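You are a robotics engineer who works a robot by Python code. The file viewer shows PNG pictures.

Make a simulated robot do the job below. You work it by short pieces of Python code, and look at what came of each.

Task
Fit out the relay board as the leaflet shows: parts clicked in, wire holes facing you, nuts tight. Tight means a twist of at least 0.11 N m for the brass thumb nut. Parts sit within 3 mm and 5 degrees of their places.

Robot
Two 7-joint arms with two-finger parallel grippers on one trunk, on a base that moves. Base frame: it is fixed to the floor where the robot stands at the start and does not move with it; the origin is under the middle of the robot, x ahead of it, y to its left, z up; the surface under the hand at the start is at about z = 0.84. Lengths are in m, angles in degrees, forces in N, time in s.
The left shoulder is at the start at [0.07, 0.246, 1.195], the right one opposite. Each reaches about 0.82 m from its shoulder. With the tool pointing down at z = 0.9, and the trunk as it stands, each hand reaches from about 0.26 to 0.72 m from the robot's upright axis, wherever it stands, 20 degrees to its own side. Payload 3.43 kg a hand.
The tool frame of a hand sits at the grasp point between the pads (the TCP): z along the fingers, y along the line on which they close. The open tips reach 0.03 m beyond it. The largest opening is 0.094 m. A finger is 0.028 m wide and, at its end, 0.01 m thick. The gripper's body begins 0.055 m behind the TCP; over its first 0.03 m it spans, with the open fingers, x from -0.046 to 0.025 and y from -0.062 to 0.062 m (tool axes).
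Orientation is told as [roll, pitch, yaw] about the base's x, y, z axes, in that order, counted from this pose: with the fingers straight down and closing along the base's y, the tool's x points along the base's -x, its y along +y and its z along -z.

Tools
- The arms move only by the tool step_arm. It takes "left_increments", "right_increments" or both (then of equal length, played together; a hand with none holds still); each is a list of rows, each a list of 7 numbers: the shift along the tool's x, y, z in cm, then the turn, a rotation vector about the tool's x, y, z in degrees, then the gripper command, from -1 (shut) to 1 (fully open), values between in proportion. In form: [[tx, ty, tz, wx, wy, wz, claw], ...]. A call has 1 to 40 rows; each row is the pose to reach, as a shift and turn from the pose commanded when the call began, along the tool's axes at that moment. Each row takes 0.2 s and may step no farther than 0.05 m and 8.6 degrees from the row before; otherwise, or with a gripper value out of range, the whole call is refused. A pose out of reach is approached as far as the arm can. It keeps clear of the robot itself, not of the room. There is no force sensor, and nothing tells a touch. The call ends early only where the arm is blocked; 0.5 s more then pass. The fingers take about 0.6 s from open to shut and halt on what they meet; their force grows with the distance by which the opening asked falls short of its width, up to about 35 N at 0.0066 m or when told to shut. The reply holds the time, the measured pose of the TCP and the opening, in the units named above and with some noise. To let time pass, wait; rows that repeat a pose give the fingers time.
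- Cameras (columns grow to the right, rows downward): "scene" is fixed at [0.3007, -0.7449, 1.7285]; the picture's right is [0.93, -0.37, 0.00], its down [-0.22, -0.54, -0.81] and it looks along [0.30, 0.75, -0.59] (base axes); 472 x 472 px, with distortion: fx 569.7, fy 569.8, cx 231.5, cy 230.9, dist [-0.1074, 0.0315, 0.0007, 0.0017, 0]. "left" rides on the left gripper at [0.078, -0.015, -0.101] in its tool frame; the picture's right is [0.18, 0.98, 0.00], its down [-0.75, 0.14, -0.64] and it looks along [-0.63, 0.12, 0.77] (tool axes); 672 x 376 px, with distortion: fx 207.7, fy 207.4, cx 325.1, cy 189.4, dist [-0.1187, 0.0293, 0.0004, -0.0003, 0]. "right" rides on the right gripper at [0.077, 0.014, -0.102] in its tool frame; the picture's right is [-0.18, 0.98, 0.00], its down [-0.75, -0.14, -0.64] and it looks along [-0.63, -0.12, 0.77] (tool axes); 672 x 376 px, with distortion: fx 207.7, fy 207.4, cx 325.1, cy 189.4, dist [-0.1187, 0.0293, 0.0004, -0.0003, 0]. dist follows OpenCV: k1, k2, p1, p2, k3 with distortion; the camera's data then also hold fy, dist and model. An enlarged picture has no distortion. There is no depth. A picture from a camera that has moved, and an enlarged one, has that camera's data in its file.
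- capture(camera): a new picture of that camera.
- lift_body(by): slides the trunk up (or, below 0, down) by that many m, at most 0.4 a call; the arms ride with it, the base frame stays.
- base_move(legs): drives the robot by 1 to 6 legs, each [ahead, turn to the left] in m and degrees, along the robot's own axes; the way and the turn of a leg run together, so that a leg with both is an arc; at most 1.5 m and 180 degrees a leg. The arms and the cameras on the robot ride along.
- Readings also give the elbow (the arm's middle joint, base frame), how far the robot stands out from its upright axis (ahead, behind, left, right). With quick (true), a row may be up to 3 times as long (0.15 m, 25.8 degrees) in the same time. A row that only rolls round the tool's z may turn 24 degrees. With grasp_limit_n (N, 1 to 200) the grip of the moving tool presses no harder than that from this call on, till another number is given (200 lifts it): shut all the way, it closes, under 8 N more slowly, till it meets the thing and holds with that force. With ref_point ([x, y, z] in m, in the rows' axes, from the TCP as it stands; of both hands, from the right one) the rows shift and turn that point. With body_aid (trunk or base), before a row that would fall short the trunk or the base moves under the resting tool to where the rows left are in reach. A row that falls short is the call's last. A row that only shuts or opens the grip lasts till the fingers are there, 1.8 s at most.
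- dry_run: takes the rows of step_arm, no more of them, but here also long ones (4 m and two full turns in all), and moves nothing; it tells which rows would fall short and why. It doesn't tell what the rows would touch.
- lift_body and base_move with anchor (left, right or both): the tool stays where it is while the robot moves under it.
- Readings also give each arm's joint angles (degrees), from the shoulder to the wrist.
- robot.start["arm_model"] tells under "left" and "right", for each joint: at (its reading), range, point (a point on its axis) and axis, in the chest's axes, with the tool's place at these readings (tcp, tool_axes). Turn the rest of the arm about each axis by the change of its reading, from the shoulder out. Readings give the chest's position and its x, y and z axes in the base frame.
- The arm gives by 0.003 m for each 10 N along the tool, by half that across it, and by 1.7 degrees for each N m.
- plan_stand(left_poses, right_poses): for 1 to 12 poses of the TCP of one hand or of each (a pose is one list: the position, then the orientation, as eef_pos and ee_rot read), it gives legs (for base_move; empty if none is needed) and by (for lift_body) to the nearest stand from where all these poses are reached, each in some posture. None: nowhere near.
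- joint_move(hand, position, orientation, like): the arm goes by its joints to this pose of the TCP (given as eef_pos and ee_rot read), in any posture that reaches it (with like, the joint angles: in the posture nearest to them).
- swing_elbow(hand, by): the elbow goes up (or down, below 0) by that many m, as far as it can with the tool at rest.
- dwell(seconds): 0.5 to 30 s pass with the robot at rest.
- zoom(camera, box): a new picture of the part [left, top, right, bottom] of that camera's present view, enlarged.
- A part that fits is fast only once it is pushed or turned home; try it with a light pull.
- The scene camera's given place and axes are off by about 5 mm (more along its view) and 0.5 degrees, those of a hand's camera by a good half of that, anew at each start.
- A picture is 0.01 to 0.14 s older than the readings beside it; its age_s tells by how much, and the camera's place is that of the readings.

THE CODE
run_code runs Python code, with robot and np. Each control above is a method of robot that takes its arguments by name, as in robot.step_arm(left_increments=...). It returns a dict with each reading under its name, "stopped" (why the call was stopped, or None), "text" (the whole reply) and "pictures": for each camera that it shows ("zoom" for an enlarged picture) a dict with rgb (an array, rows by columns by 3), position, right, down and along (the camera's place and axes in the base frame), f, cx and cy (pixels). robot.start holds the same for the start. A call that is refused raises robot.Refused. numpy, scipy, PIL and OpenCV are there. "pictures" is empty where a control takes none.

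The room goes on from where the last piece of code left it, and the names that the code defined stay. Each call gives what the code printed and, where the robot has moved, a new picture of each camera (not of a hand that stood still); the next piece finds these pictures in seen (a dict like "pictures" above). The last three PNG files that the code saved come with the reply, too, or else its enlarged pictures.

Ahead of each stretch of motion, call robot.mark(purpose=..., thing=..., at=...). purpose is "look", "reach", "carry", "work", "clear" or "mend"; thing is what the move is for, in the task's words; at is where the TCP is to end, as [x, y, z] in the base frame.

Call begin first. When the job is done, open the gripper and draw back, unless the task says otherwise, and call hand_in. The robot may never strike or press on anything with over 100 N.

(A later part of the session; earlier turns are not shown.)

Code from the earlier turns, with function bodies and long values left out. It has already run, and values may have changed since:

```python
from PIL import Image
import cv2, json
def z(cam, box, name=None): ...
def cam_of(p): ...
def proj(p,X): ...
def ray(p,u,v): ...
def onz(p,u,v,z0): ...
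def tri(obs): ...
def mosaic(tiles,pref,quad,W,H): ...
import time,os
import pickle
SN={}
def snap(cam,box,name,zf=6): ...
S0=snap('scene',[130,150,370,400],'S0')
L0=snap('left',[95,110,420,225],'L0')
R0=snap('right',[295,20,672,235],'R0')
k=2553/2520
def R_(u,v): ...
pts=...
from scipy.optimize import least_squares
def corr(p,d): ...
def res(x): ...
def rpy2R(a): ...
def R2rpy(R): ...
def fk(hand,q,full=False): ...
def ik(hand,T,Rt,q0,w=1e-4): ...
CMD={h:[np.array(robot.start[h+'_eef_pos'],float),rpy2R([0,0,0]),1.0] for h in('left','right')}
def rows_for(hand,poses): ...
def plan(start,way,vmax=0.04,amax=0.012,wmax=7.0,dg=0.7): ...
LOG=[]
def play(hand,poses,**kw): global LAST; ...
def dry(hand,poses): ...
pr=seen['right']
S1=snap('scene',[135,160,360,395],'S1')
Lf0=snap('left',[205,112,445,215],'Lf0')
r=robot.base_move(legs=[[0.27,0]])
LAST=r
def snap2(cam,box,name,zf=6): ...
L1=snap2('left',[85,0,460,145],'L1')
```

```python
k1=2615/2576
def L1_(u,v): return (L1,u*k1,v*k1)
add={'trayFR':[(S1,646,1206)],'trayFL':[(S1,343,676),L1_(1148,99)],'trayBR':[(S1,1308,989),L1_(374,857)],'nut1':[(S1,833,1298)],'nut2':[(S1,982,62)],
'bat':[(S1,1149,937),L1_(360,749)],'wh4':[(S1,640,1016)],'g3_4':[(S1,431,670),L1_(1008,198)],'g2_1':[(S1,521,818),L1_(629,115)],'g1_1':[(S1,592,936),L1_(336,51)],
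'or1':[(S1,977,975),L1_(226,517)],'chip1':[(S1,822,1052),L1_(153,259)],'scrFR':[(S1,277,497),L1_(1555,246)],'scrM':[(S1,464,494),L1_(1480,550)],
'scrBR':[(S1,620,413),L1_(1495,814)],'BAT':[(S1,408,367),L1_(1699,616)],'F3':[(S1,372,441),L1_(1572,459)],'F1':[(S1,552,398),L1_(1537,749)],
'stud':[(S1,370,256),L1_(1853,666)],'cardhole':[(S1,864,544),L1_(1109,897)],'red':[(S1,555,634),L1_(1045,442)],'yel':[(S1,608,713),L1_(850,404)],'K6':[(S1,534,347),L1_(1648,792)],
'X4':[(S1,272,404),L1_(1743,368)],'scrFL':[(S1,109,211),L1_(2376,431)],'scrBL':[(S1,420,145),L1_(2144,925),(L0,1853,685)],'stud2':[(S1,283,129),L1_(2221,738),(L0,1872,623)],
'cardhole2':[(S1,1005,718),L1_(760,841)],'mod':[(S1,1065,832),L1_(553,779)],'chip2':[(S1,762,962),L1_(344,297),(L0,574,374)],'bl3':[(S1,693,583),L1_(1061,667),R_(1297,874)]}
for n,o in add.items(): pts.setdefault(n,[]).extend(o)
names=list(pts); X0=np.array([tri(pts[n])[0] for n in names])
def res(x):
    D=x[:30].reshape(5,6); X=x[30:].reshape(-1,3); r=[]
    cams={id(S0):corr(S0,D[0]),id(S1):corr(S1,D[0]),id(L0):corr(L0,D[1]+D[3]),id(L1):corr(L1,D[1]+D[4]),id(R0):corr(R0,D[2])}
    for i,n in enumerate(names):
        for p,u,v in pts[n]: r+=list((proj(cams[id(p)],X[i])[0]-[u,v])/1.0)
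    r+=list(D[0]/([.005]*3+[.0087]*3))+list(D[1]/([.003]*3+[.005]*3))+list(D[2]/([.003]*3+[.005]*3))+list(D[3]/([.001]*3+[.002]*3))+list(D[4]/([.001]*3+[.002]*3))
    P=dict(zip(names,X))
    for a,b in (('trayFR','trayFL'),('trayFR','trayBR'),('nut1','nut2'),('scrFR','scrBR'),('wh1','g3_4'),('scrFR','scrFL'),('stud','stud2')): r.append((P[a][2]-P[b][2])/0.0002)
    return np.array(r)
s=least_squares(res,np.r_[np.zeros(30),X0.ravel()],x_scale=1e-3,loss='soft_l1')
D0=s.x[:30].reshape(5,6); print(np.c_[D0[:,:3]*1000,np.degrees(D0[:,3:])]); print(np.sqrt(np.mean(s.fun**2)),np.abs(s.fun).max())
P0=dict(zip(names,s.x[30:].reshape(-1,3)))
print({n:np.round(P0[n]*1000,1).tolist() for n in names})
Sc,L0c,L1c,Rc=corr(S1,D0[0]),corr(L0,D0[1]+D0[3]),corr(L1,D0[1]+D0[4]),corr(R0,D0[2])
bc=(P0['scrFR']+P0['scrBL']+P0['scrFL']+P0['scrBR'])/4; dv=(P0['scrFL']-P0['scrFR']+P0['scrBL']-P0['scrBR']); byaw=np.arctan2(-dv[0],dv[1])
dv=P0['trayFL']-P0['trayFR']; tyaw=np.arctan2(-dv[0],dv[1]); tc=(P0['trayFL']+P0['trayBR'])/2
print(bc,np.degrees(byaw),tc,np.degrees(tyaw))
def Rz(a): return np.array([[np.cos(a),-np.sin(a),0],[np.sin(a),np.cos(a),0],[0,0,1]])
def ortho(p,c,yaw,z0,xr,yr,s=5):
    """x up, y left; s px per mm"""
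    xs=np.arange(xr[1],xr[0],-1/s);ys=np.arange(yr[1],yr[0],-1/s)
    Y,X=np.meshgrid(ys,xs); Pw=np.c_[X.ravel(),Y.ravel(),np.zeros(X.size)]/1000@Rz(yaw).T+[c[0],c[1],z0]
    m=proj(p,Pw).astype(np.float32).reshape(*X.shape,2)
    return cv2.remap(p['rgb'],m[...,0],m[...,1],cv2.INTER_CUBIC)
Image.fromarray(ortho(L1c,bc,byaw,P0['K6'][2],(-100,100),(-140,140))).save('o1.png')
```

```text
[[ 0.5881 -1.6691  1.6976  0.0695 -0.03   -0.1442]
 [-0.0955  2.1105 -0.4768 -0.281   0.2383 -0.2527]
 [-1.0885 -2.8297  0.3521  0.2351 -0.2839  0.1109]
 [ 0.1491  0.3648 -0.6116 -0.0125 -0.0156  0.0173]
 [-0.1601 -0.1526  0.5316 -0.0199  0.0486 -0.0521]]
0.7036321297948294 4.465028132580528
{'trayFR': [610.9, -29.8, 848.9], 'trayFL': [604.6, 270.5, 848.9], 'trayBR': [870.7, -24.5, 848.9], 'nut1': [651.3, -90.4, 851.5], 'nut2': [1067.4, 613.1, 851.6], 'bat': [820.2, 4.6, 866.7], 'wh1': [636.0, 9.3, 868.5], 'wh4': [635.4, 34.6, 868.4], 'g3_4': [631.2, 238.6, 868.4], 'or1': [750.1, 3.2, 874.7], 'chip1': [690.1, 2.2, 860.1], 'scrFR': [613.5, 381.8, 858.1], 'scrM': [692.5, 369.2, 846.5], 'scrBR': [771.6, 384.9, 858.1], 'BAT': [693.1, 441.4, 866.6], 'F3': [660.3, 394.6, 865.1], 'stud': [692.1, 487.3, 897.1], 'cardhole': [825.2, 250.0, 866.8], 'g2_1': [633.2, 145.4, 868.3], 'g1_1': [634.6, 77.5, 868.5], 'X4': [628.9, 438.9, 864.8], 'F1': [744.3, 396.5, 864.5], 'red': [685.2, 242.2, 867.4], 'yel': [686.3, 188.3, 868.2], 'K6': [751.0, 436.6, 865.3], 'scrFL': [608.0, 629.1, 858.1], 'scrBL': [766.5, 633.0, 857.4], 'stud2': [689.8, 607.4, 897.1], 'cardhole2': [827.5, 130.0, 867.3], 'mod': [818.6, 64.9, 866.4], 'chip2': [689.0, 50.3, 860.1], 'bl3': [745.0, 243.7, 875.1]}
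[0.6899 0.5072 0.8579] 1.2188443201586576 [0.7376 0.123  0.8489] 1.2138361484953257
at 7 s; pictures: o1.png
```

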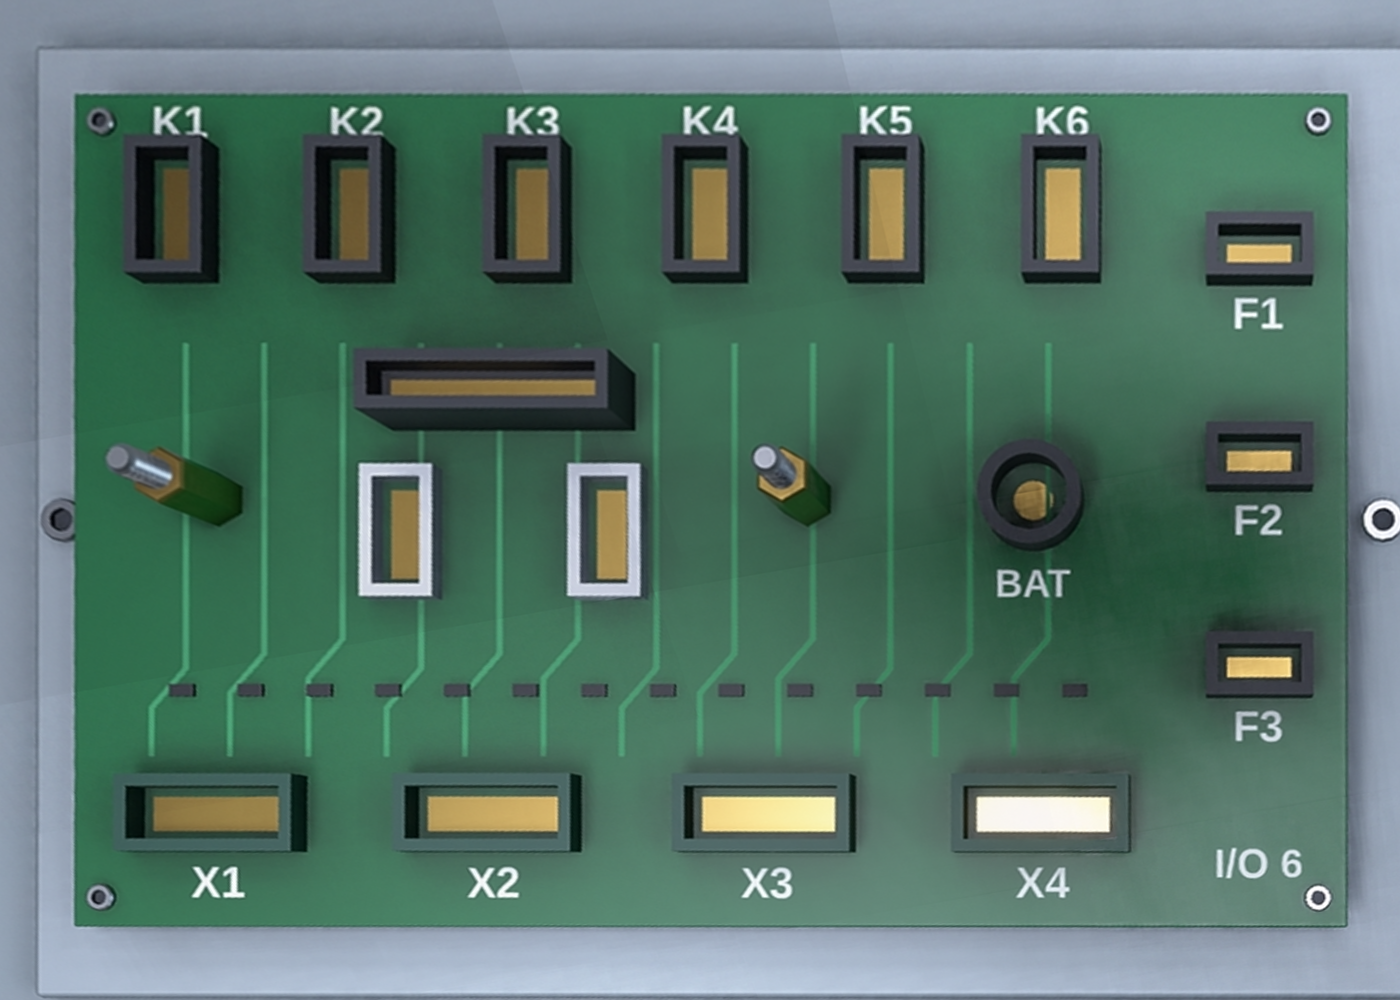

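```python
src = r'''
import numpy as np, cv2
from scipy.ndimage import map_coordinates, gaussian_filter
from scipy.spatial.transform import Rotation as Rot
def Rz(a): return np.array([[np.cos(a),-np.sin(a),0],[np.sin(a),np.cos(a),0],[0,0,1.]])
# all model lengths in mm, angles in degrees. an edge set: list of (tag,A,B,n,rad)
def rect(tag,cx,cy,z,a,b,sides='fblr',rad=0,step=2.0,trim=0.8):
    o=[];ha,hb=a/2,b/2
    for s in sides:
        if s=='f': A,B=(-ha,-hb+trim),(-ha,hb-trim)
        if s=='b': A,B=(ha,-hb+trim),(ha,hb-trim)
        if s=='l': A,B=(-ha+trim,hb),(ha-trim,hb)
        if s=='r': A,B=(-ha+trim,-hb),(ha-trim,-hb)
        o.append((tag+'.'+s,(cx+A[0],cy+A[1],z),(cx+B[0],cy+B[1],z),step,rad))
    return o
def circ(tag,cx,cy,z,r,n=12):
    t=np.linspace(0,2*np.pi,n+1)[:-1]; h=min(0.3,r*0.2)
    return [(tag+'.c%d'%i,(cx+r*np.cos(a)+h*np.sin(a),cy+r*np.sin(a)-h*np.cos(a),z),(cx+r*np.cos(a)-h*np.sin(a),cy+r*np.sin(a)+h*np.cos(a),z),1e3,0) for i,a in enumerate(t)]
def sockets(P):
    S={}
    for i in range(6): S['K%d'%(i+1)]=('K',P['Kx'],P['Ky']-i*P['Kp'])
    for i in range(3): S['F%d'%(i+1)]=('F',P['Fx']-i*P['Fp'],P['Fy'])
    for i in range(4): S['X%d'%(i+1)]=('X',P['Xx'],P['Xy']-i*P['Xp'])
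    for i in range(2): S['U%d'%(i+1)]=('U',P['Ux'],P['Uy']-i*P['Up'])
    S['H1']=('H',P['Hx'],P['Hy'])
    return S
def board_edges(P):
    E=[];Bx=[]
    E+=rect('pcb',0,0,0,P['pa'],P['pb'],step=6,trim=3)
    for n,(t,x,y) in sockets(P).items():
        a,b,h,w=P[t+'a'],P[t+'b'],P[t+'h'],P[t+'w']
        E+=rect(n+'o',x,y,h,a,b)+rect(n+'i',x,y,h,a-2*w,b-2*w)+rect(n+'z',x,y,0,a,b)
        if t!='H': E+=rect(n+'g',x,y,P['gz'],P[t+'ga'],P[t+'gb'])
        Bx+=[(x-a/2,x-a/2+w,y-b/2,y+b/2,0,h),(x+a/2-w,x+a/2,y-b/2,y+b/2,0,h),(x-a/2,x+a/2,y-b/2,y-b/2+w,0,h),(x-a/2,x+a/2,y+b/2-w,y+b/2,0,h)]
    E+=circ('BATo',P['Bx'],P['By'],P['Bh'],P['Bro'],20)+circ('BATi',P['Bx'],P['By'],P['Bh'],P['Bri'],20)
    for i in range(14): E+=rect('smd%d'%i,P['sx'],P['sy']-i*P['sp'],P['sz'],P['sa'],P['sb'],'b',step=1.5,trim=.6)
    for sx in (-1,1):
        for sy in (-1,1): E+=circ('scr%d%d'%(sx,sy),sx*P['cx'],sy*P['cy'],P['cz'],P['cr'],8)
    for y in (P['Sy1'],P['Sy2']): Bx.append((P['Sx']-5,P['Sx']+5,y-5,y+5,0,41))
    return E,Bx
TYPES=dict(chip1='C',chip2='C',or1='R',or2='R',or3='R',bl1='R',bl2='R',bl3='R',pur='Q',yel='Q',red='Q',wh='T',g1='T',g2='T',g3='T',mod='M',bat='B',card='D')
def part_edges(P,n):
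    """in the part's frame: origin at the middle of its top, z up"""
    t=TYPES[n];E=[];Bx=[]
    if t in 'CRQTM':
        a,b,h,r=P[t+'_a'],P[t+'_b'],P[t+'_h'],P[t+'_r']
        if t=='T':
            for i in range(4): E+=circ(n+'d%d'%i,P['T_dx'],(i-1.5)*P['T_dp'],0.1,P['T_dr'],10)
        else: E+=rect(n+'L',0,0,0.1,P[t+'_la'],P[t+'_lb'],step=1.2,trim=0.5)
        E+=rect(n+'T',0,0,-r,a-2*r,b-2*r,rad=r,trim=1.0,step=1.5)
        if t!='C':
          for sx in(-1,1):
            for sy in(-1,1): E.append((n+'V%d%d'%(sx,sy),(sx*(a/2-r),sy*(b/2-r),-r-1),(sx*(a/2-r),sy*(b/2-r),-h+r+2),1.5,r))
        Bx.append((-a/2+r,a/2-r,-b/2+r,b/2-r,-h,-r))
    if t=='B':
        E+=circ(n+'o',0,0,0,P['B_r'],16)+circ(n+'n',0,0,P['B_nh'],P['B_nr'],10); Bx.append((-4,4,-4,4,-18,-0.3))
    if t=='D':
        E+=rect(n+'o',0,0,0,P['D_a'],P['D_b'],step=4,trim=2)
        for s in(-1,1): E+=circ(n+'h%d'%s,P['D_hx'],s*P['D_hy'],0,P['D_hr'],12)
        x,y,a,b,h,w=[P['D_s'+k] for k in 'xyabhw']
        E+=rect(n+'so',x,y,h,a,b)+rect(n+'si',x,y,h,a-2*w,b-2*w)+rect(n+'sz',x,y,0,a,b)
        Bx+=[(x-a/2,x+a/2,y-b/2,y+b/2,0,h),(P['D_kx']-15,P['D_kx']+15,P['D_ky']-10,P['D_ky']+10,0,18)]
    return E,Bx
def frame(P,n):
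    R=Rot.from_euler('xyz',[P.get(n+'.roll',0),P.get(n+'.pitch',0),P[n+'.yaw']],degrees=True).as_matrix()
    return R,np.array([P[n+'.x'],P[n+'.y'],P[n+'.z']])
def comp(A,B): return A[0]@B[0],A[0]@B[1]+A[1]
def inv(A): return A[0].T,-A[0].T@A[1]
def obj_edges(P,n):
    if n=='board': return board_edges(P)
    if n=='tray': return rect('tray',0,0,0,P['ta'],P['tb'],step=6,trim=3),[]
    return part_edges(P,n)
def obj_frame(P,n,where):
    if n in('board','tray'): return frame(P,n)
    if where=='tray':
        return comp(frame(P,'tray'),(Rz(np.radians(P[n+'.yaw'])),np.array([P[n+'.x'],P[n+'.y'],P[TYPES[n]+'_z']])))
    if where=='board': return comp(frame(P,'board'),frame(P,n+'@b'))
    return frame(P,where)   # free pose in the world
def cam_frame(P,im):
    R=np.array([im['right'],im['down'],im['along']]).T; U,_,Vt=np.linalg.svd(R); R=U@Vt
    c=im['cam']; d=np.array([P.get(c+'.%d'%i,0) for i in range(6)]); nm=im['name']
    e=np.array([P.get(nm+'.%d'%i,0) for i in range(6)])
    C=np.array(im['position'])*1000
    C2=C+R@d[:3]; R2=R@Rot.from_rotvec(d[3:],degrees=True).as_matrix()
    piv=im.get('pivot',C); Re=Rot.from_rotvec(e[3:],degrees=True).as_matrix()
    return Re@R2,Re@(C2-piv)+piv+e[:3]
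def project(im,F,X):
    Y=(X-F[1])@F[0]
    return np.stack([im['f']*Y[...,0]/Y[...,2]+im['cx'],im['f']*Y[...,1]/Y[...,2]+im['cy']],-1),Y[...,2]
def hit(C,X,Bx,eps=0.06):
    if not len(Bx): return np.zeros(len(X),bool)
    Bx=np.array(Bx,float); lo=Bx[:,0::2]+eps; hi=Bx[:,1::2]-eps
    d=C-X; d=np.where(np.abs(d)<1e-9,1e-9,d)
    t1=(lo[None]-X[:,None])/d[:,None]; t2=(hi[None]-X[:,None])/d[:,None]
    tn=np.minimum(t1,t2).max(2); tf=np.maximum(t1,t2).min(2)
    return ((tn<tf)&(tf>0)&(tn<1)).any(1)
def arr(E): return np.array([e[1] for e in E],float),np.array([e[2] for e in E],float),np.array([e[4] for e in E],float)
def measure(P,im,rng,thr=4.0,use=None):
    F=cam_frame(P,im); out={}
    if 'sm' not in im:
        im['sm']=cv2.GaussianBlur(im['rgb'].astype(np.float32),(0,0),0.8)
        im['valid']=cv2.erode((im['rgb'].max(2)>0).astype(np.uint8),np.ones((5,5),np.uint8),borderValue=0)
    H,W=im['valid'].shape
    objs={n:(obj_edges(P,n),obj_frame(P,n,w)) for n,w in im['objs'].items()}
    for n,((E,Bx),Fo) in objs.items():
        if use is not None and n not in use: continue
        A,B,rad=arr(E); idx=[];tt=[]
        for i,e in enumerate(E):
            if any(s in e[0] for s in im.get('skip',())): continue
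            k=max(1,int(np.linalg.norm(B[i]-A[i])/e[3])+1); idx+=[i]*k; tt+=list((np.arange(k)+0.5)/k)
        if not idx: continue
        idx=np.array(idx);tt=np.array(tt)[:,None]
        Xl=A[idx]*(1-tt)+B[idx]*tt; Dl=(B-A)[idx]; Dl/=np.linalg.norm(Dl,axis=1)[:,None]
        X=Xl@Fo[0].T+Fo[1]; uv,dep=project(im,F,X); uv2,_=project(im,F,X+0.1*Dl@Fo[0].T)
        tg=uv2-uv; tg/=np.linalg.norm(tg,axis=1)[:,None]; nr=np.c_[-tg[:,1],tg[:,0]]
        ok=dep>20; sg=np.zeros(len(X)); r=rad[idx]
        if (r>0).any():   # rounded edges count only as outline
            b=np.array(Bx[0]); cs=np.array([[x,y,z] for x in b[0:2] for y in b[2:4] for z in b[4:6]])@Fo[0].T+Fo[1]
            cu,_=project(im,F,cs); dd=np.einsum('ijk,ik->ij',cu[None]-uv[:,None],nr)
            sg=np.where(dd.max(1)<0.3,1.,np.where(dd.min(1)>-0.3,-1.,0.))*(r>0); ok&=(r==0)|(sg!=0)
        uv=uv+nr*(sg*r*im['f']/dep)[:,None]
        ok&=(uv[:,0]>rng+4)&(uv[:,0]<W-rng-5)&(uv[:,1]>rng+4)&(uv[:,1]<H-rng-5)
        for m,((E2,Bx2),F2) in objs.items():
            Fi=inv(F2); s=np.where(ok)[0]
            if len(s): ok[s]&=~hit(Fi[0]@F[1]+Fi[1],X[s]@Fi[0].T+Fi[1],Bx2,eps=0.06 if m==n else -1.2)
        s=np.where(ok)[0]
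        if not len(s): continue
        ui=uv[s].round().astype(int); good=im['valid'][ui[:,1],ui[:,0]]>0
        if 'mask' in im: good&=im['mask'][ui[:,1],ui[:,0]]==0
        s=s[good]
        if not len(s): continue
        o=np.arange(-rng-1,rng+1.01,0.25); prof=0
        for a in(-1.5,-.75,0,.75,1.5):
            q=(uv[s,None]+o[None,:,None]*nr[s,None]+a*tg[s,None]).astype(np.float32)
            prof=prof+cv2.remap(im['sm'],q[...,0],q[...,1],cv2.INTER_CUBIC)/5
        g=np.linalg.norm(prof[:,4:]-prof[:,:-4],axis=2); oo=o[2:-2]
        pk=np.zeros_like(g,bool); pk[:,1:-1]=(g[:,1:-1]>=g[:,:-2])&(g[:,1:-1]>=g[:,2:])
        j=np.argmax(pk*np.sqrt(g)*np.exp(-0.5*(oo/(0.6*rng))**2),axis=1); j=np.clip(j,1,len(oo)-2); ar=np.arange(len(s))
        g0,g1,g2=g[ar,j-1],g[ar,j],g[ar,j+1]; off=oo[j]+0.25*np.clip(0.5*(g0-g2)/np.minimum(g0-2*g1+g2,-1e-6),-1,1)
        good=(g1>thr)&pk[ar,j]; s=s[good]
        if len(s): out[n]=dict(idx=idx[s],t=tt[s],m=uv[s]+nr[s]*off[good,None],n=nr[s],sg=sg[s],w=np.clip(g1[good]/12,0.3,1),tags=[E[i][0] for i in idx[s]])
    return out
def resid(P,ims,ms,split=False):
    cache={};R=[];D={}
    for im,M in zip(ims,ms):
        F=cam_frame(P,im)
        for n,m in M.items():
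            if n not in cache: cache[n]=arr(obj_edges(P,n)[0])
            A,B,rad=cache[n]; Fo=obj_frame(P,n,im['objs'][n])
            X=(A[m['idx']]*(1-m['t'])+B[m['idx']]*m['t'])@Fo[0].T+Fo[1]
            uv,dep=project(im,F,X); r=((uv-m['m'])*m['n']).sum(1)+m['sg']*rad[m['idx']]*im['f']/dep
            D[im['name'],n]=r; R.append(r*m['w']*im.get('wt',1))
    return D if split else np.concatenate(R)
def fit(P,ims,free,prior={},rngs=(5,3,2,2),use=None,sig=0.5,it=3,verbose=True):
    P=dict(P)
    for k in free: P.setdefault(k,0.0)
    pm=np.array([prior.get(k,(P[k],5.0))[0] for k in free]); ps=np.array([prior.get(k,(P[k],5.0))[1] for k in free])
    for rng in rngs:
        ms=[measure(P,im,rng,use=use) for im in ims]; c=max(0.5,rng/4)
        r=resid(P,ims,ms); J=np.empty((len(r),len(free)))
        for i,k in enumerate(free):
            Q=dict(P);Q[k]+=0.002; J[:,i]=(resid(Q,ims,ms)-r)/0.002
        x=np.array([P[k] for k in free]); dx=np.zeros(len(x))
        for _ in range(8):
            rr=r+J@dx; w=1/(1+(rr/c)**2)/(sig*2)**2
            Hs=J.T@(J*w[:,None])+np.diag(1/ps**2); dx=np.linalg.solve(Hs,-(J.T@(w*r)+(x-pm)/ps**2))
        for k,d in zip(free,dx): P[k]+=d
    rr=resid(P,ims,ms); sd=dict(zip(free,np.sqrt(np.diag(np.linalg.inv(Hs)))))
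    if verbose: print('edges',len(rr),'mad px %.2f'%np.median(np.abs(rr)))
    return P,sd,ms
def overlay(P,im,ms=None,box=None,s=1):
    F=cam_frame(P,im); H,W=im['rgb'].shape[:2]; box=[0,0,W,H] if box is None else [int(max(0,box[0])),int(max(0,box[1])),int(min(W,box[2])),int(min(H,box[3]))]
    o=cv2.resize(im['rgb'][box[1]:box[3],box[0]:box[2]],None,fx=s,fy=s,interpolation=cv2.INTER_CUBIC if s>1 else cv2.INTER_AREA).copy()
    T=lambda uv:tuple(int(round(v*16)) for v in ((uv[0]-box[0]+.5)*s-.5,(uv[1]-box[1]+.5)*s-.5))
    if ms is None:
        for n,w in im['objs'].items():
            A,B,rad=arr(obj_edges(P,n)[0]);Fo=obj_frame(P,n,w)
            a,d=project(im,F,A@Fo[0].T+Fo[1]);b,_=project(im,F,B@Fo[0].T+Fo[1])
            for p,q,dd in zip(a,b,d):
                if dd>20 and np.abs(p).max()<1e4: cv2.line(o,T(p),T(q),(255,255,0),1,cv2.LINE_AA,4)
    else:
        D=resid(P,[im],[ms],True)
        for n,m in ms.items():
            for p,nn,r in zip(m['m'],m['n'],D[im['name'],n]): cv2.circle(o,T(p+nn*r),16,(255,255,0) if abs(r)<1 else (255,0,0),-1,cv2.LINE_AA,4)
    return o
'''
open('mf.py','w').write(src); exec(src)
P=dict(pa=170,pb=260,Kx=59.5,Ky=107.7,Kp=36,Ka=27.4,Kb=15.4,Kh=8,Kw=2.4,Kga=19,Kgb=7,gz=0.2,
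 Fx=51.3,Fp=42,Fy=-112,Fa=12.6,Fb=21.4,Fh=7,Fw=2.4,Fga=4.3,Fgb=13.3,Xx=-62.3,Xy=99.8,Xp=56,Xa=15.4,Xb=35.4,Xh=7.5,Xw=2.4,Xga=7,Xgb=27,
 Ux=-5.7,Uy=61.7,Up=42,Ua=27,Ub=15,Uh=6,Uw=2.4,Uga=19,Ugb=7,Hx=25,Hy=40.3,Ha=11.6,Hb=49.6,Hh=19,Hw=2.4,Bx=1.7,By=-66,Bh=9,Bro=10.3,Bri=7.4,
 sx=-37,sy=106.5,sp=14,sz=1,sa=2.5,sb=5,cx=79,cy=124,cz=0.8,cr=1.6,Sx=1.8,Sy1=100.2,Sy2=-19.9,ta=260,tb=300)
P.update({'board.x':689.9,'board.y':507.2,'board.z':857.1,'board.yaw':1.22,'tray.x':737.6,'tray.y':123,'tray.z':848.9,'tray.yaw':1.21})
for c,i in (('scene',0),('left',1),('right',2)):
    for j in range(6): P[c+'.%d'%j]=D0[i,j]*(1000 if j<3 else 180/np.pi)
for im,i in((L0,3),(L1,4)):
    Rm=np.array([im['right'],im['down'],im['along']]).T
    for j,v in enumerate(np.r_[Rm@D0[i,:3]*1000,np.degrees(Rm@D0[i,3:])]): P[im['name']+'.%d'%j]=v
Ft=inv(frame(P,'tray'))
tt=lambda X: Ft[0]@(np.array(X)*1000)+Ft[1]
cl={'chip1':(822,1052,860.1),'chip2':(762,962,860.1),'or1':(977,975,874.8),'or2':(914,888,874.8),'or3':(853,806,874.8),'bl1':(797,727,874.8),'bl2':(743,654,874.8),'bl3':(693,583,874.8),
'pur':(666,800,867.8),'yel':(608,713,867.8),'red':(555,634,867.8),'wh':(655,1041,868.4),'g1':(578,914,868.4),'g2':(508,797,868.4),'g3':(443,690,868.4),'mod':(1065,832,866.4),'bat':(1149,939,866),'card':(932,628,867)}
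for n,(u,v,z_) in cl.items():
    X=tt(onz(Sc,u,v,z_/1000)); P[n+'.x'],P[n+'.y'],P[n+'.yaw']=X[0],X[1],0; P[TYPES[n]+'_z']=X[2]; print(n,X.round(1),end='; ')
ims=[ortho(L1c,tc,tyaw,z_,xr,(-140,140),4) for z_,xr in((.867,(45,120)),(.8748,(-12,30)),(.8678,(-65,-35)),(.8601,(-70,-30)),(.8684,(-120,-90)))]
Image.fromarray(np.vstack(ims)).save('o1.png')
```

```text
chip1 [ -49.6 -119.3   11.2]; chip2 [-49.9 -71.5  11.2]; or1 [   9.9 -119.9   25.9]; or2 [  9.9 -72.2  25.9]; or3 [  9.4 -24.4  25.9]; bl1 [ 9.8 24.  25.9]; bl2 [ 9.5 71.6 25.9]; bl3 [ 10.  120.   25.9]; pur [-49.8  12.8  18.9]; yel [-50.   67.2  18.9]; red [-50.3 119.7  18.9]; wh [-104.2  -99.2   19.5]; g1 [-104.2  -31.1   19.5]; g2 [-103.9   36.8   19.5]; g3 [-104.   104.2   19.5]; mod [ 80.  -59.7  17.5]; bat [  79.9 -120.4   17.1]; card [90.1 65.4 18.1];
at 7 s; pictures: o1.png
```

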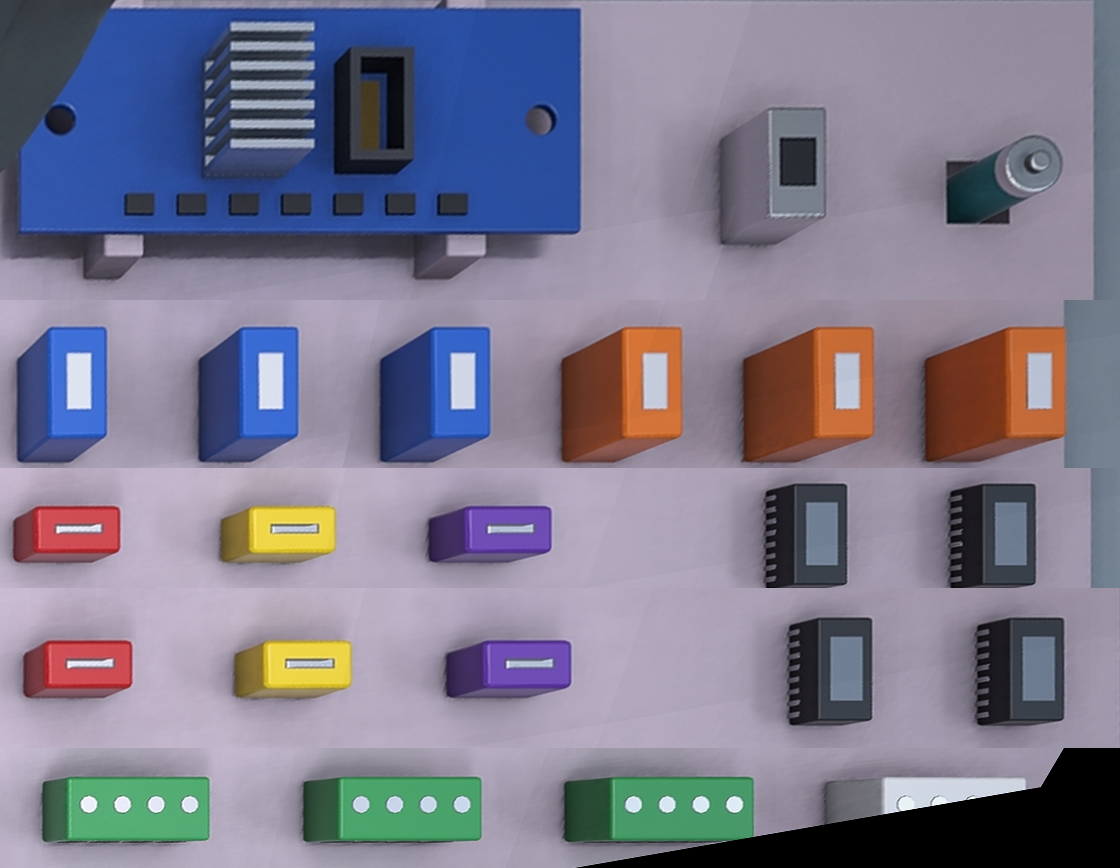

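```python
P.update(dict(C_a=26,C_b=14,C_h=11,C_r=0.6,C_la=16,C_lb=8,R_a=28,R_b=15,R_h=26,R_r=1,R_la=14,R_lb=6,Q_a=12,Q_b=22,Q_h=19,Q_r=1.2,Q_la=2.4,Q_lb=12,
 T_a=16,T_b=35,T_h=19.5,T_r=0.8,T_dx=1.2,T_dp=8.5,T_dr=2.1,M_a=27,M_b=15,M_h=17.5,M_r=0.8,M_la=12,M_lb=8,B_r=7,B_nh=1.2,B_nr=2.2,
 D_a=56,D_b=140,D_hx=0,D_hy=60,D_hr=3.6,D_sx=0,D_sy=-10,D_sa=27.4,D_sb=15.4,D_sh=7,D_sw=2.4,D_kx=0,D_ky=13))
for n in ('wh','g1','g2','g3'): P[n+'.x']-=1.2
P['card.x']=90.2;P['card.y']=65
ALL=dict(board='board',tray='tray',**{n:'tray' for n in TYPES})
def polymask(im,polys,k=1):
    m=np.zeros(im['rgb'].shape[:2],np.uint8)
    for p in polys: cv2.fillPoly(m,[np.int32(np.array(p)*k)],1)
    im['mask']=m
for im in (S1,L0,L1,R0): im['objs']=dict(ALL)
S1['name']='S1'
polymask(L0,[[(1090,125),(1185,135),(1185,380),(1150,520),(1100,630),(2162,770),(2162,813),(480,813),(565,660),(570,630),(680,525),(840,360),(940,235),(1010,230)],[(1980,285),(2162,285),(2162,813),(1975,755),(1920,590),(1892,470)]])
polymask(L1,[[(970,1011),(1020,960),(1080,950),(1160,850),(1250,865),(1250,1011)]],k1)
polymask(R0,[[(655,780),(750,768),(845,880),(915,885),(1190,1200),(1340,1330),(1260,1470),(50,1470),(50,1400),(780,1315),(690,1110),(648,1000)]],k)
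R0['wt']=0.5
camk=[c+'.%d'%j for c in('scene','left','right') for j in range(6)]
PRI={c+'.%d'%j:(0,(5 if c=='scene' else 3) if j<3 else (0.5 if c=='scene' else 0.3)) for c in('scene','left','right') for j in range(6)}
def imk(im,st=1.0,sr=0.12):
    ks=[im['name']+'.%d'%j for j in range(6)]
    for j,k_ in enumerate(ks): PRI[k_]=(0,st if j<3 else sr)
    if 'read' in im and im['cam']+'_eef_pos' in im['read']: im['pivot']=np.array(im['read'][im['cam']+'_eef_pos'])*1000
    return ks
boardk='pa pb Kx Ky Kp Ka Kb Kh Kw Kga Kgb gz Fx Fp Fy Fa Fb Fh Fw Fga Fgb Xx Xy Xp Xa Xb Xh Xw Xga Xgb Ux Uy Up Ua Ub Uh Uw Uga Ugb Hx Hy Ha Hb Hh Hw Bx By Bh Bro Bri sx sy sp sz cx cy cz cr'.split()
framek=[a+'.'+b for a in('board','tray') for b in('x','y','z','yaw')]+['ta','tb']
typek=[t+'_'+k_ for t in 'CRQM' for k_ in('z','a','b','la','lb')]+'T_z T_a T_b T_dx T_dp T_dr B_z B_r B_nh B_nr D_z D_a D_b D_hx D_hy D_hr D_sx D_sy D_sa D_sb D_sh D_sw'.split()
partk=[n+'.'+b for n in TYPES for b in('x','y','yaw') if n+b!='batyaw']
IMS=[S1,L0,L1,R0]
t=time.time()
P1,sd,ms=fit(P,IMS,camk+imk(L0)+imk(L1)+boardk+framek+typek+partk,PRI,rngs=(6,4,3,2,2))
print(time.time()-t)
def show(P,ks,sd=None): print(', '.join('%s %.2f'%(k_,P[k_])+('' if sd is None else '(%.2f)'%sd[k_]) for k_ in ks))
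show(P1,camk+imk(L0)+imk(L1));show(P1,boardk);show(P1,framek,sd);show(P1,typek);show(P1,partk)
Image.fromarray(overlay(P1,S1,ms[0],[60,100,1320,1240],1.1)).save('o1.png')
```

```text
edges 11724 mad px 0.13
28.264301776885986
scene.0 0.07, scene.1 -0.49, scene.2 2.96, scene.3 0.15, scene.4 0.01, scene.5 -0.15, left.0 -0.50, left.1 2.21, left.2 -1.02, left.3 -0.39, left.4 0.28, left.5 -0.18, right.0 -1.09, right.1 -2.76, right.2 0.79, right.3 0.21, right.4 -0.20, right.5 0.15, L0.0 -0.45, L0.1 0.03, L0.2 0.38, L0.3 0.01, L0.4 -0.05, L0.5 0.01, L1.0 0.57, L1.1 -0.06, L1.2 -0.13, L1.3 0.02, L1.4 0.00, L1.5 0.04
pa 169.92, pb 259.83, Kx 60.14, Ky 108.18, Kp 35.98, Ka 27.60, Kb 15.61, Kh 7.89, Kw 2.52, Kga 19.19, Kgb 7.07, gz 0.04, Fx 52.14, Fp 42.02, Fy -111.78, Fa 12.60, Fb 21.61, Fh 7.95, Fw 2.55, Fga 4.09, Fgb 13.10, Xx -61.86, Xy 100.11, Xp 55.96, Xa 15.57, Xb 35.56, Xh 7.90, Xw 2.48, Xga 7.05, Xgb 27.08, Ux -4.92, Uy 62.12, Up 41.99, Ua 26.72, Ub 14.71, Uh 6.01, Uw 2.57, Uga 18.08, Ugb 6.27, Hx 25.39, Hy 40.70, Ha 8.82, Hb 50.45, Hh 17.62, Hw 1.28, Bx 2.09, By -65.78, Bh 9.92, Bro 10.37, Bri 7.49, sx -36.67, sy 106.50, sp 14.00, sz 1.02, cx 78.95, cy 123.94, cz 1.72, cr 1.38
board.x 690.28(2.05), board.y 507.34(2.10), board.z 857.97(1.99), board.yaw 1.14(0.14), tray.x 737.99(1.83), tray.y 123.40(1.80), tray.z 849.89(2.00), tray.yaw 1.12(0.14), ta 260.11(0.72), tb 300.07(0.83)
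C_z 10.08, C_a 25.68, C_b 13.79, C_la 16.05, C_lb 8.08, R_z 25.17, R_a 27.94, R_b 14.75, R_la 14.01, R_lb 6.03, Q_z 18.03, Q_a 11.85, Q_b 21.78, Q_la 2.48, Q_lb 11.68, M_z 16.99, M_a 27.91, M_b 15.21, M_la 12.03, M_lb 9.02, T_z 18.97, T_a 15.91, T_b 35.94, T_dx 0.96, T_dp 8.40, T_dr 2.04, B_z 16.56, B_r 6.78, B_nh 0.88, B_nr 2.15, D_z 18.18, D_a 55.75, D_b 139.78, D_hx -0.01, D_hy 59.96, D_hr 3.74, D_sx 0.45, D_sy -10.16, D_sa 27.71, D_sb 15.79, D_sh 7.36, D_sw 2.34
chip1.x -49.95, chip1.y -120.00, chip1.yaw 0.08, chip2.x -49.94, chip2.y -72.03, chip2.yaw -0.03, or1.x 9.97, or1.y -120.02, or1.yaw 0.20, or2.x 9.96, or2.y -72.04, or2.yaw 0.08, or3.x 9.94, or3.y -24.04, or3.yaw -0.01, bl1.x 9.92, bl1.y 23.98, bl1.yaw 0.26, bl2.x 9.93, bl2.y 71.98, bl2.yaw 0.18, bl3.x 9.92, bl3.y 119.98, bl3.yaw 0.38, pur.x -49.99, pur.y 11.94, pur.yaw -1.07, yel.x -50.05, yel.y 65.88, yel.yaw -0.87, red.x -50.03, red.y 119.98, red.yaw -0.78, wh.x -105.04, wh.y -99.03, wh.yaw -0.29, g1.x -104.93, g1.y -31.04, g1.yaw -0.09, g2.x -104.94, g2.y 36.99, g2.yaw -0.08, g3.x -104.98, g3.y 105.01, g3.yaw -0.18, mod.x 80.01, mod.y -60.04, mod.yaw 0.23, bat.x 79.93, bat.y -120.02, card.x 89.97, card.y 64.98, card.yaw 0.00
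at 7 s; pictures: o1.png
```

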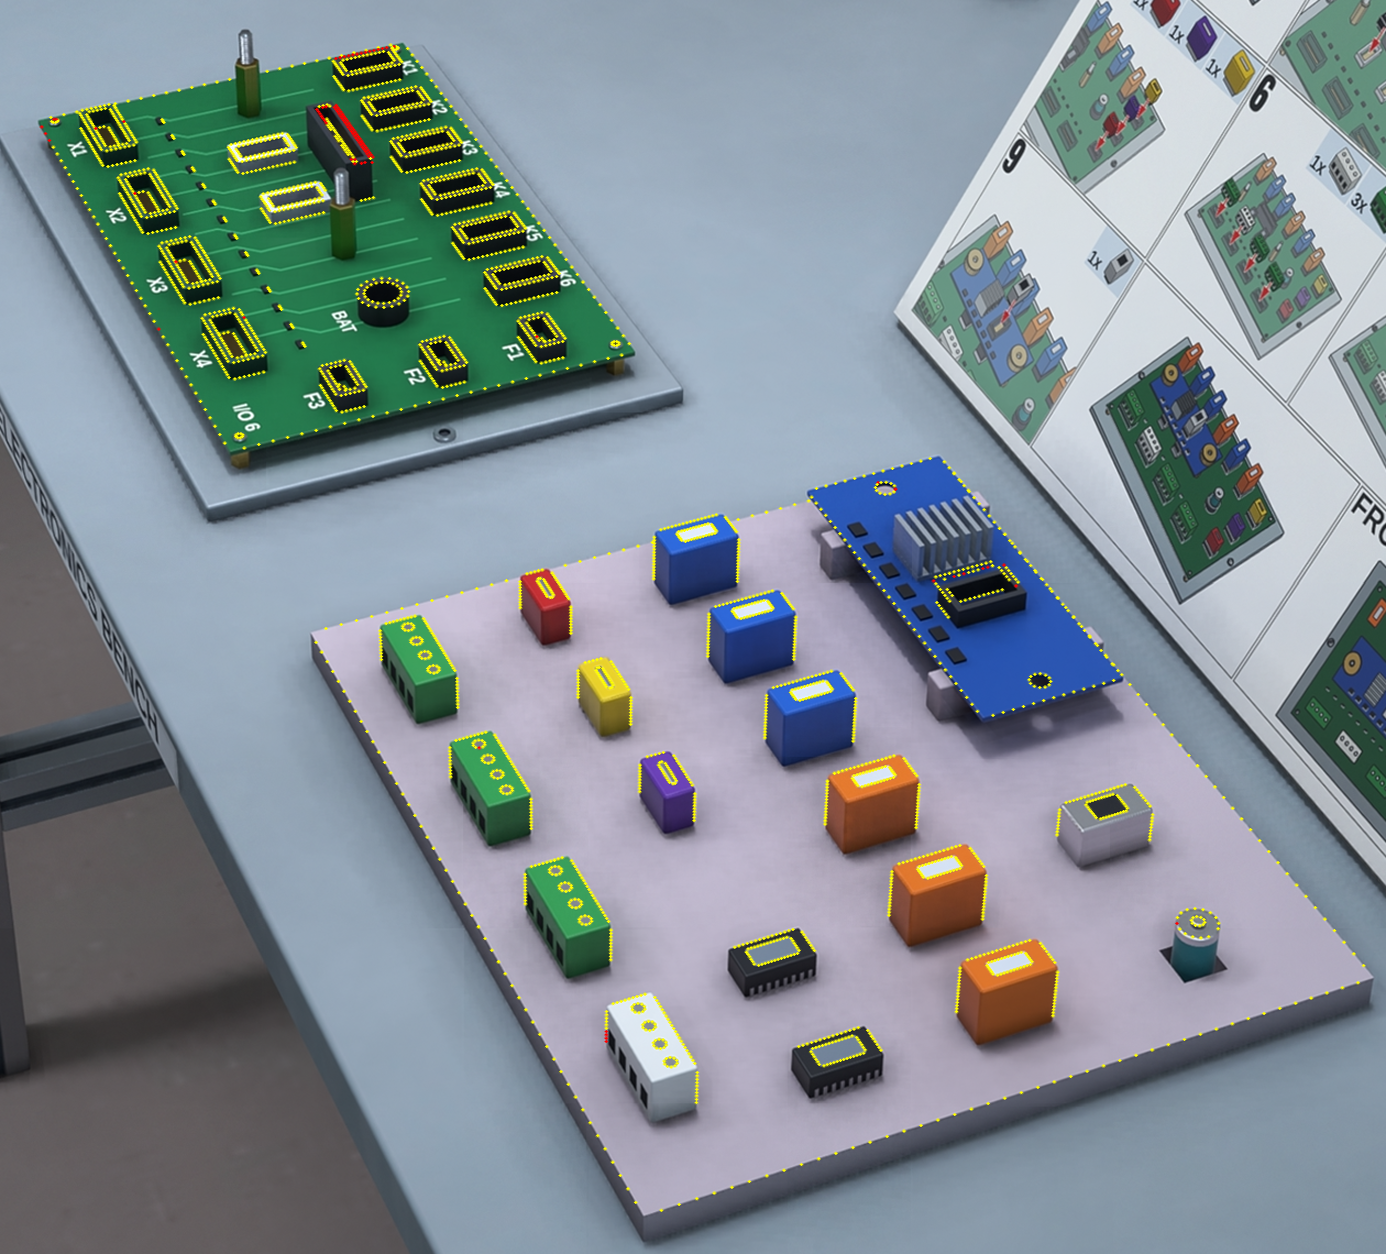

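```python
P=dict(P1)
P.update(dict(pa=170,pb=260,Kx=60,Ky=108,Kp=36,Fx=52,Fp=42,Fy=-112,Xx=-62,Xy=100,Xp=56,Ux=-5,Uy=62,Up=42,Bx=2,By=-66,Sx=2,Sy1=100,Sy2=-20,ta=260,tb=300))
nom=dict(chip1=(-50,-120),chip2=(-50,-72),or1=(10,-120),or2=(10,-72),or3=(10,-24),bl1=(10,24),bl2=(10,72),bl3=(10,120),pur=(-50,12),yel=(-50,66),red=(-50,120),wh=(-105,-99),g1=(-105,-31),g2=(-105,37),g3=(-105,105),mod=(80,-60),bat=(80,-120),card=(90,65))
for n,(x,y) in nom.items(): P[n+'.x'],P[n+'.y'],P[n+'.yaw']=x,y,0
def camp(P,im):
    R,C=cam_frame(P,im); return dict(im,position=C/1000,right=R[:,0],down=R[:,1],along=R[:,2])
Fb=inv(frame(P,'board')); tb_=lambda X: Fb[0]@(np.array(X)*1000)+Fb[1]
for o in ([(camp(P,S1),339,197),(camp(P,L1),2077*k1,745*k1),(camp(P,L0),1780,604)],[(camp(P,S1),398,244),(camp(P,L1),1923*k1,750*k1),(camp(P,L0),1672,610)]):
    X,e=tri(o); print(tb_(X),np.array(e)*1000)
P.update(Hx=22,Hy=41,Ha=11.6,Hb=49.6,Hh=20,Hw=2.5)
fixed='pa pb Kx Ky Kp Fx Fp Fy Xx Xy Xp Ux Uy Up Bx By'.split()
boardk2=[k_ for k_ in boardk if k_ not in fixed]
P,sd,ms=fit(P,IMS,camk+imk(L0)+imk(L1)+boardk2+framek[:8]+typek,PRI,rngs=(5,3,2,2))
show(P,camk+imk(L0)+imk(L1));show(P,boardk2);show(P,framek[:8]);show(P,typek)
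Lf0['objs']={}; 
# finger box guess in the tool frame
def tool_F(im):
    r=im['read']; return rpy2R(r['left_ee_rot']),np.array(r['left_eef_pos'])*1000
def cam_in_tool(im):
    R=np.array([im['right'],im['down'],im['along']]).T
    return comp(inv(tool_F(im)),(R,np.array(im['position'])*1000))
for im in (L0,Lf0,L1): print(cam_in_tool(im)[1],cam_in_tool(im)[0].T.ravel())
o=Lf0['rgb'].copy(); F=cam_frame(P,Lf0); T=tool_F(Lf0)
for s_ in(-1,1):
    c=np.array([[14,47*s_,-20],[14,47*s_,30],[-14,47*s_,30],[-14,47*s_,-20],[14,47*s_,30],[14,57*s_,30]])@T[0].T+T[1]
    u,_=project(Lf0,F,c)
    for a,b in((0,1),(1,2),(2,3),(4,5)): cv2.line(o,tuple(np.int32(u[a]*16)),tuple(np.int32(u[b]*16)),(255,255,0),1,cv2.LINE_AA,4)
o=(255*(o/255.)**0.6).astype(np.uint8)
Image.fromarray(o).save('o1.png'); print(o.shape)
```

```text
[17.0764 65.3762 18.2678] [0.5923 0.3564 0.8006]
[27.8399 15.7157 18.9055] [0.5431 0.6236 0.5537]
edges 11775 mad px 0.14
scene.0 0.31, scene.1 -0.66, scene.2 2.97, scene.3 0.15, scene.4 -0.00, scene.5 -0.14, left.0 -0.55, left.1 2.55, left.2 -1.18, left.3 -0.37, left.4 0.29, left.5 -0.17, right.0 -1.02, right.1 -2.68, right.2 0.64, right.3 0.21, right.4 -0.20, right.5 0.15, L0.0 -0.51, L0.1 0.04, L0.2 0.41, L0.3 0.01, L0.4 -0.06, L0.5 0.02, L1.0 0.65, L1.1 -0.08, L1.2 -0.13, L1.3 0.02, L1.4 0.01, L1.5 0.03
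Ka 27.56, Kb 15.58, Kh 7.96, Kw 2.50, Kga 19.27, Kgb 7.12, gz 0.09, Fa 12.60, Fb 21.60, Fh 7.98, Fw 2.55, Fga 4.09, Fgb 13.10, Xa 15.57, Xb 35.58, Xh 7.96, Xw 2.48, Xga 7.05, Xgb 27.09, Ua 26.74, Ub 14.73, Uh 5.96, Uw 2.58, Uga 18.07, Ugb 6.20, Hx 22.02, Hy 40.04, Ha 11.66, Hb 49.58, Hh 19.92, Hw 2.50, Bh 9.94, Bro 10.38, Bri 7.49, sx -36.78, sy 106.50, sp 14.00, sz 1.04, cx 79.02, cy 124.02, cz 1.58, cr 1.39
board.x 690.43, board.y 507.66, board.z 858.12, board.yaw 1.14, tray.x 737.99, tray.y 123.44, tray.z 850.06, tray.yaw 1.12
C_z 10.10, C_a 25.80, C_b 13.77, C_la 16.05, C_lb 8.09, R_z 25.16, R_a 27.86, R_b 14.79, R_la 14.02, R_lb 6.03, Q_z 18.02, Q_a 11.88, Q_b 21.80, Q_la 2.49, Q_lb 11.51, M_z 16.97, M_a 27.93, M_b 15.20, M_la 12.04, M_lb 9.04, T_z 19.02, T_a 15.96, T_b 35.90, T_dx 1.01, T_dp 8.40, T_dr 2.04, B_z 16.50, B_r 6.78, B_nh 0.87, B_nr 2.15, D_z 18.16, D_a 55.74, D_b 139.79, D_hx 0.00, D_hy 59.96, D_hr 3.74, D_sx 0.44, D_sy -10.16, D_sa 27.70, D_sb 15.79, D_sh 7.37, D_sw 2.34
[  77.8015  -14.9645 -100.3644] [ 0.1822  0.9832 -0.0007 -0.7529  0.139  -0.6433 -0.6324  0.1177  0.7657]
[  77.8015  -14.9645 -100.3644] [ 0.1821  0.9832 -0.0007 -0.7529  0.139  -0.6432 -0.6323  0.1176  0.7657]
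[  78.6043  -13.5269 -102.0262] [ 0.181   0.9834 -0.0002 -0.7523  0.1383 -0.6442 -0.6336  0.1168  0.7649]
(653, 1528, 3)
at 7 s; pictures: o1.png
```

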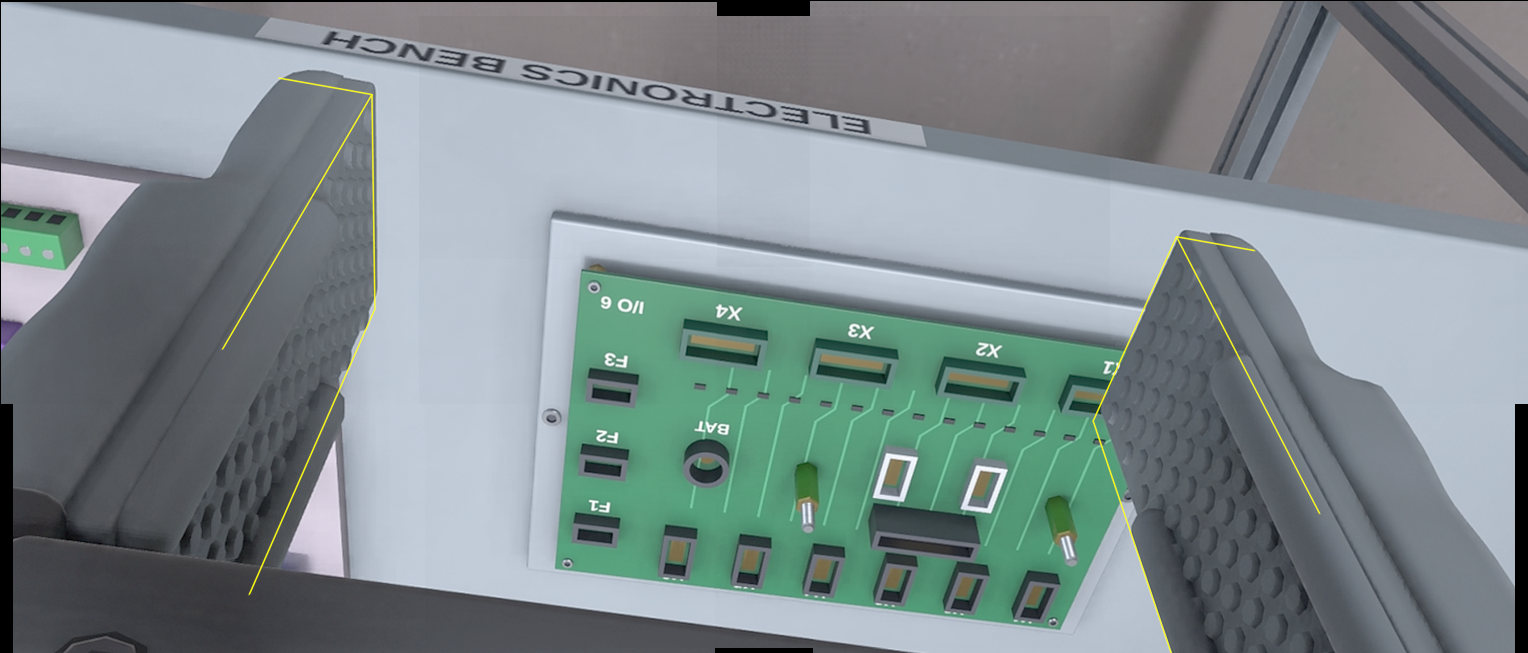

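```python
P.update(Hx=22,Hy=40)
G=lambda w: w/94*2-1     # opening in mm -> command
RY=rpy2R([0,0,1.13])
def W(fr,x,y,z): F=frame(P,fr); return (F[0]@np.array([x,y,z],float)+F[1])/1000
tgt=W('tray',-50,-72,10+18+30)
pp=plan(CMD['left'],[dict(p=tgt+[0,0.02,0.09],R=RY,g=G(22),r=0.08),dict(p=tgt,v=0.025)])
print(tgt,len(pp),dry('left',pp))
robot.mark(purpose='reach',thing='first chip',at=[float(v) for v in tgt])
r=play('left',pp); print(r['text'])
A1=snap2('left',[190,15,470,200],'A1'); Image.fromarray(A1['rgb']).save('o1.png'); print(A1['rgb'].shape)
```

```text
[0.6894 0.0505 0.9081] 16 left hand would fall short: row 6, 7, 8, 9, 10, 11, 12, 13, 14, 15, 16 (row 6: the arm would meet the robot's body; short by 0.035 m and 0.0 degrees; another posture of the arm reaches the last pose; with body_aid the robot looks for a place from which the rows are in reach)
t 9.0 rows 16 meas [0.6851, 0.3062, 1.1343] [0.3, 0.0, 0.5] w 0.0638 meas-cmd mm [ -4.3 255.7 226.2]
time: 9.0
left_eef_pos: [0.6851, 0.3062, 1.1343]
left_ee_rot: [0.3, 0.0, 0.5]
left_gripper_width: 0.0638
left_joint angles: [169.7, -19.6, -20.3, 117.7, 44.7, -72.1, -9.8]
left_elbow: [0.415, 0.1593, 1.4625]
left hand out of reach, approached as far as the arm can: row 6 (row 6: the arm would meet the robot's body; short by 0.038 m and 0.0 degrees)
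right_eef_pos: [0.4273, -0.4994, 0.7199]
right_ee_rot: [-0.1, 0.1, 60.1]
right_gripper_width: 0.0937
right_joint angles: [107.2, 45.3, -30.7, 113.9, -64.8, 24.3, -59.7]
right_elbow: [0.5275, -0.4642, 1.2269]
left joints allow a turn about the tool's z of: [160.0, 0.0]
trunk travel left (down, up): [-0.775, 0.065]
robot x, y, heading: [0.2672, -0.0002, -0.0]
stands out: [0.467, 0.272, 0.36, 0.585]
chest position: [0.2677, 0.0004, 1.1936]
chest axes: [[1.0, 0.0012, -0.0001], [-0.0012, 1.0, -0.0005], [0.0001, 0.0005, 1.0]]
(1254, 1981, 3)
at 9 s; pictures: scene, left, o1.png
```

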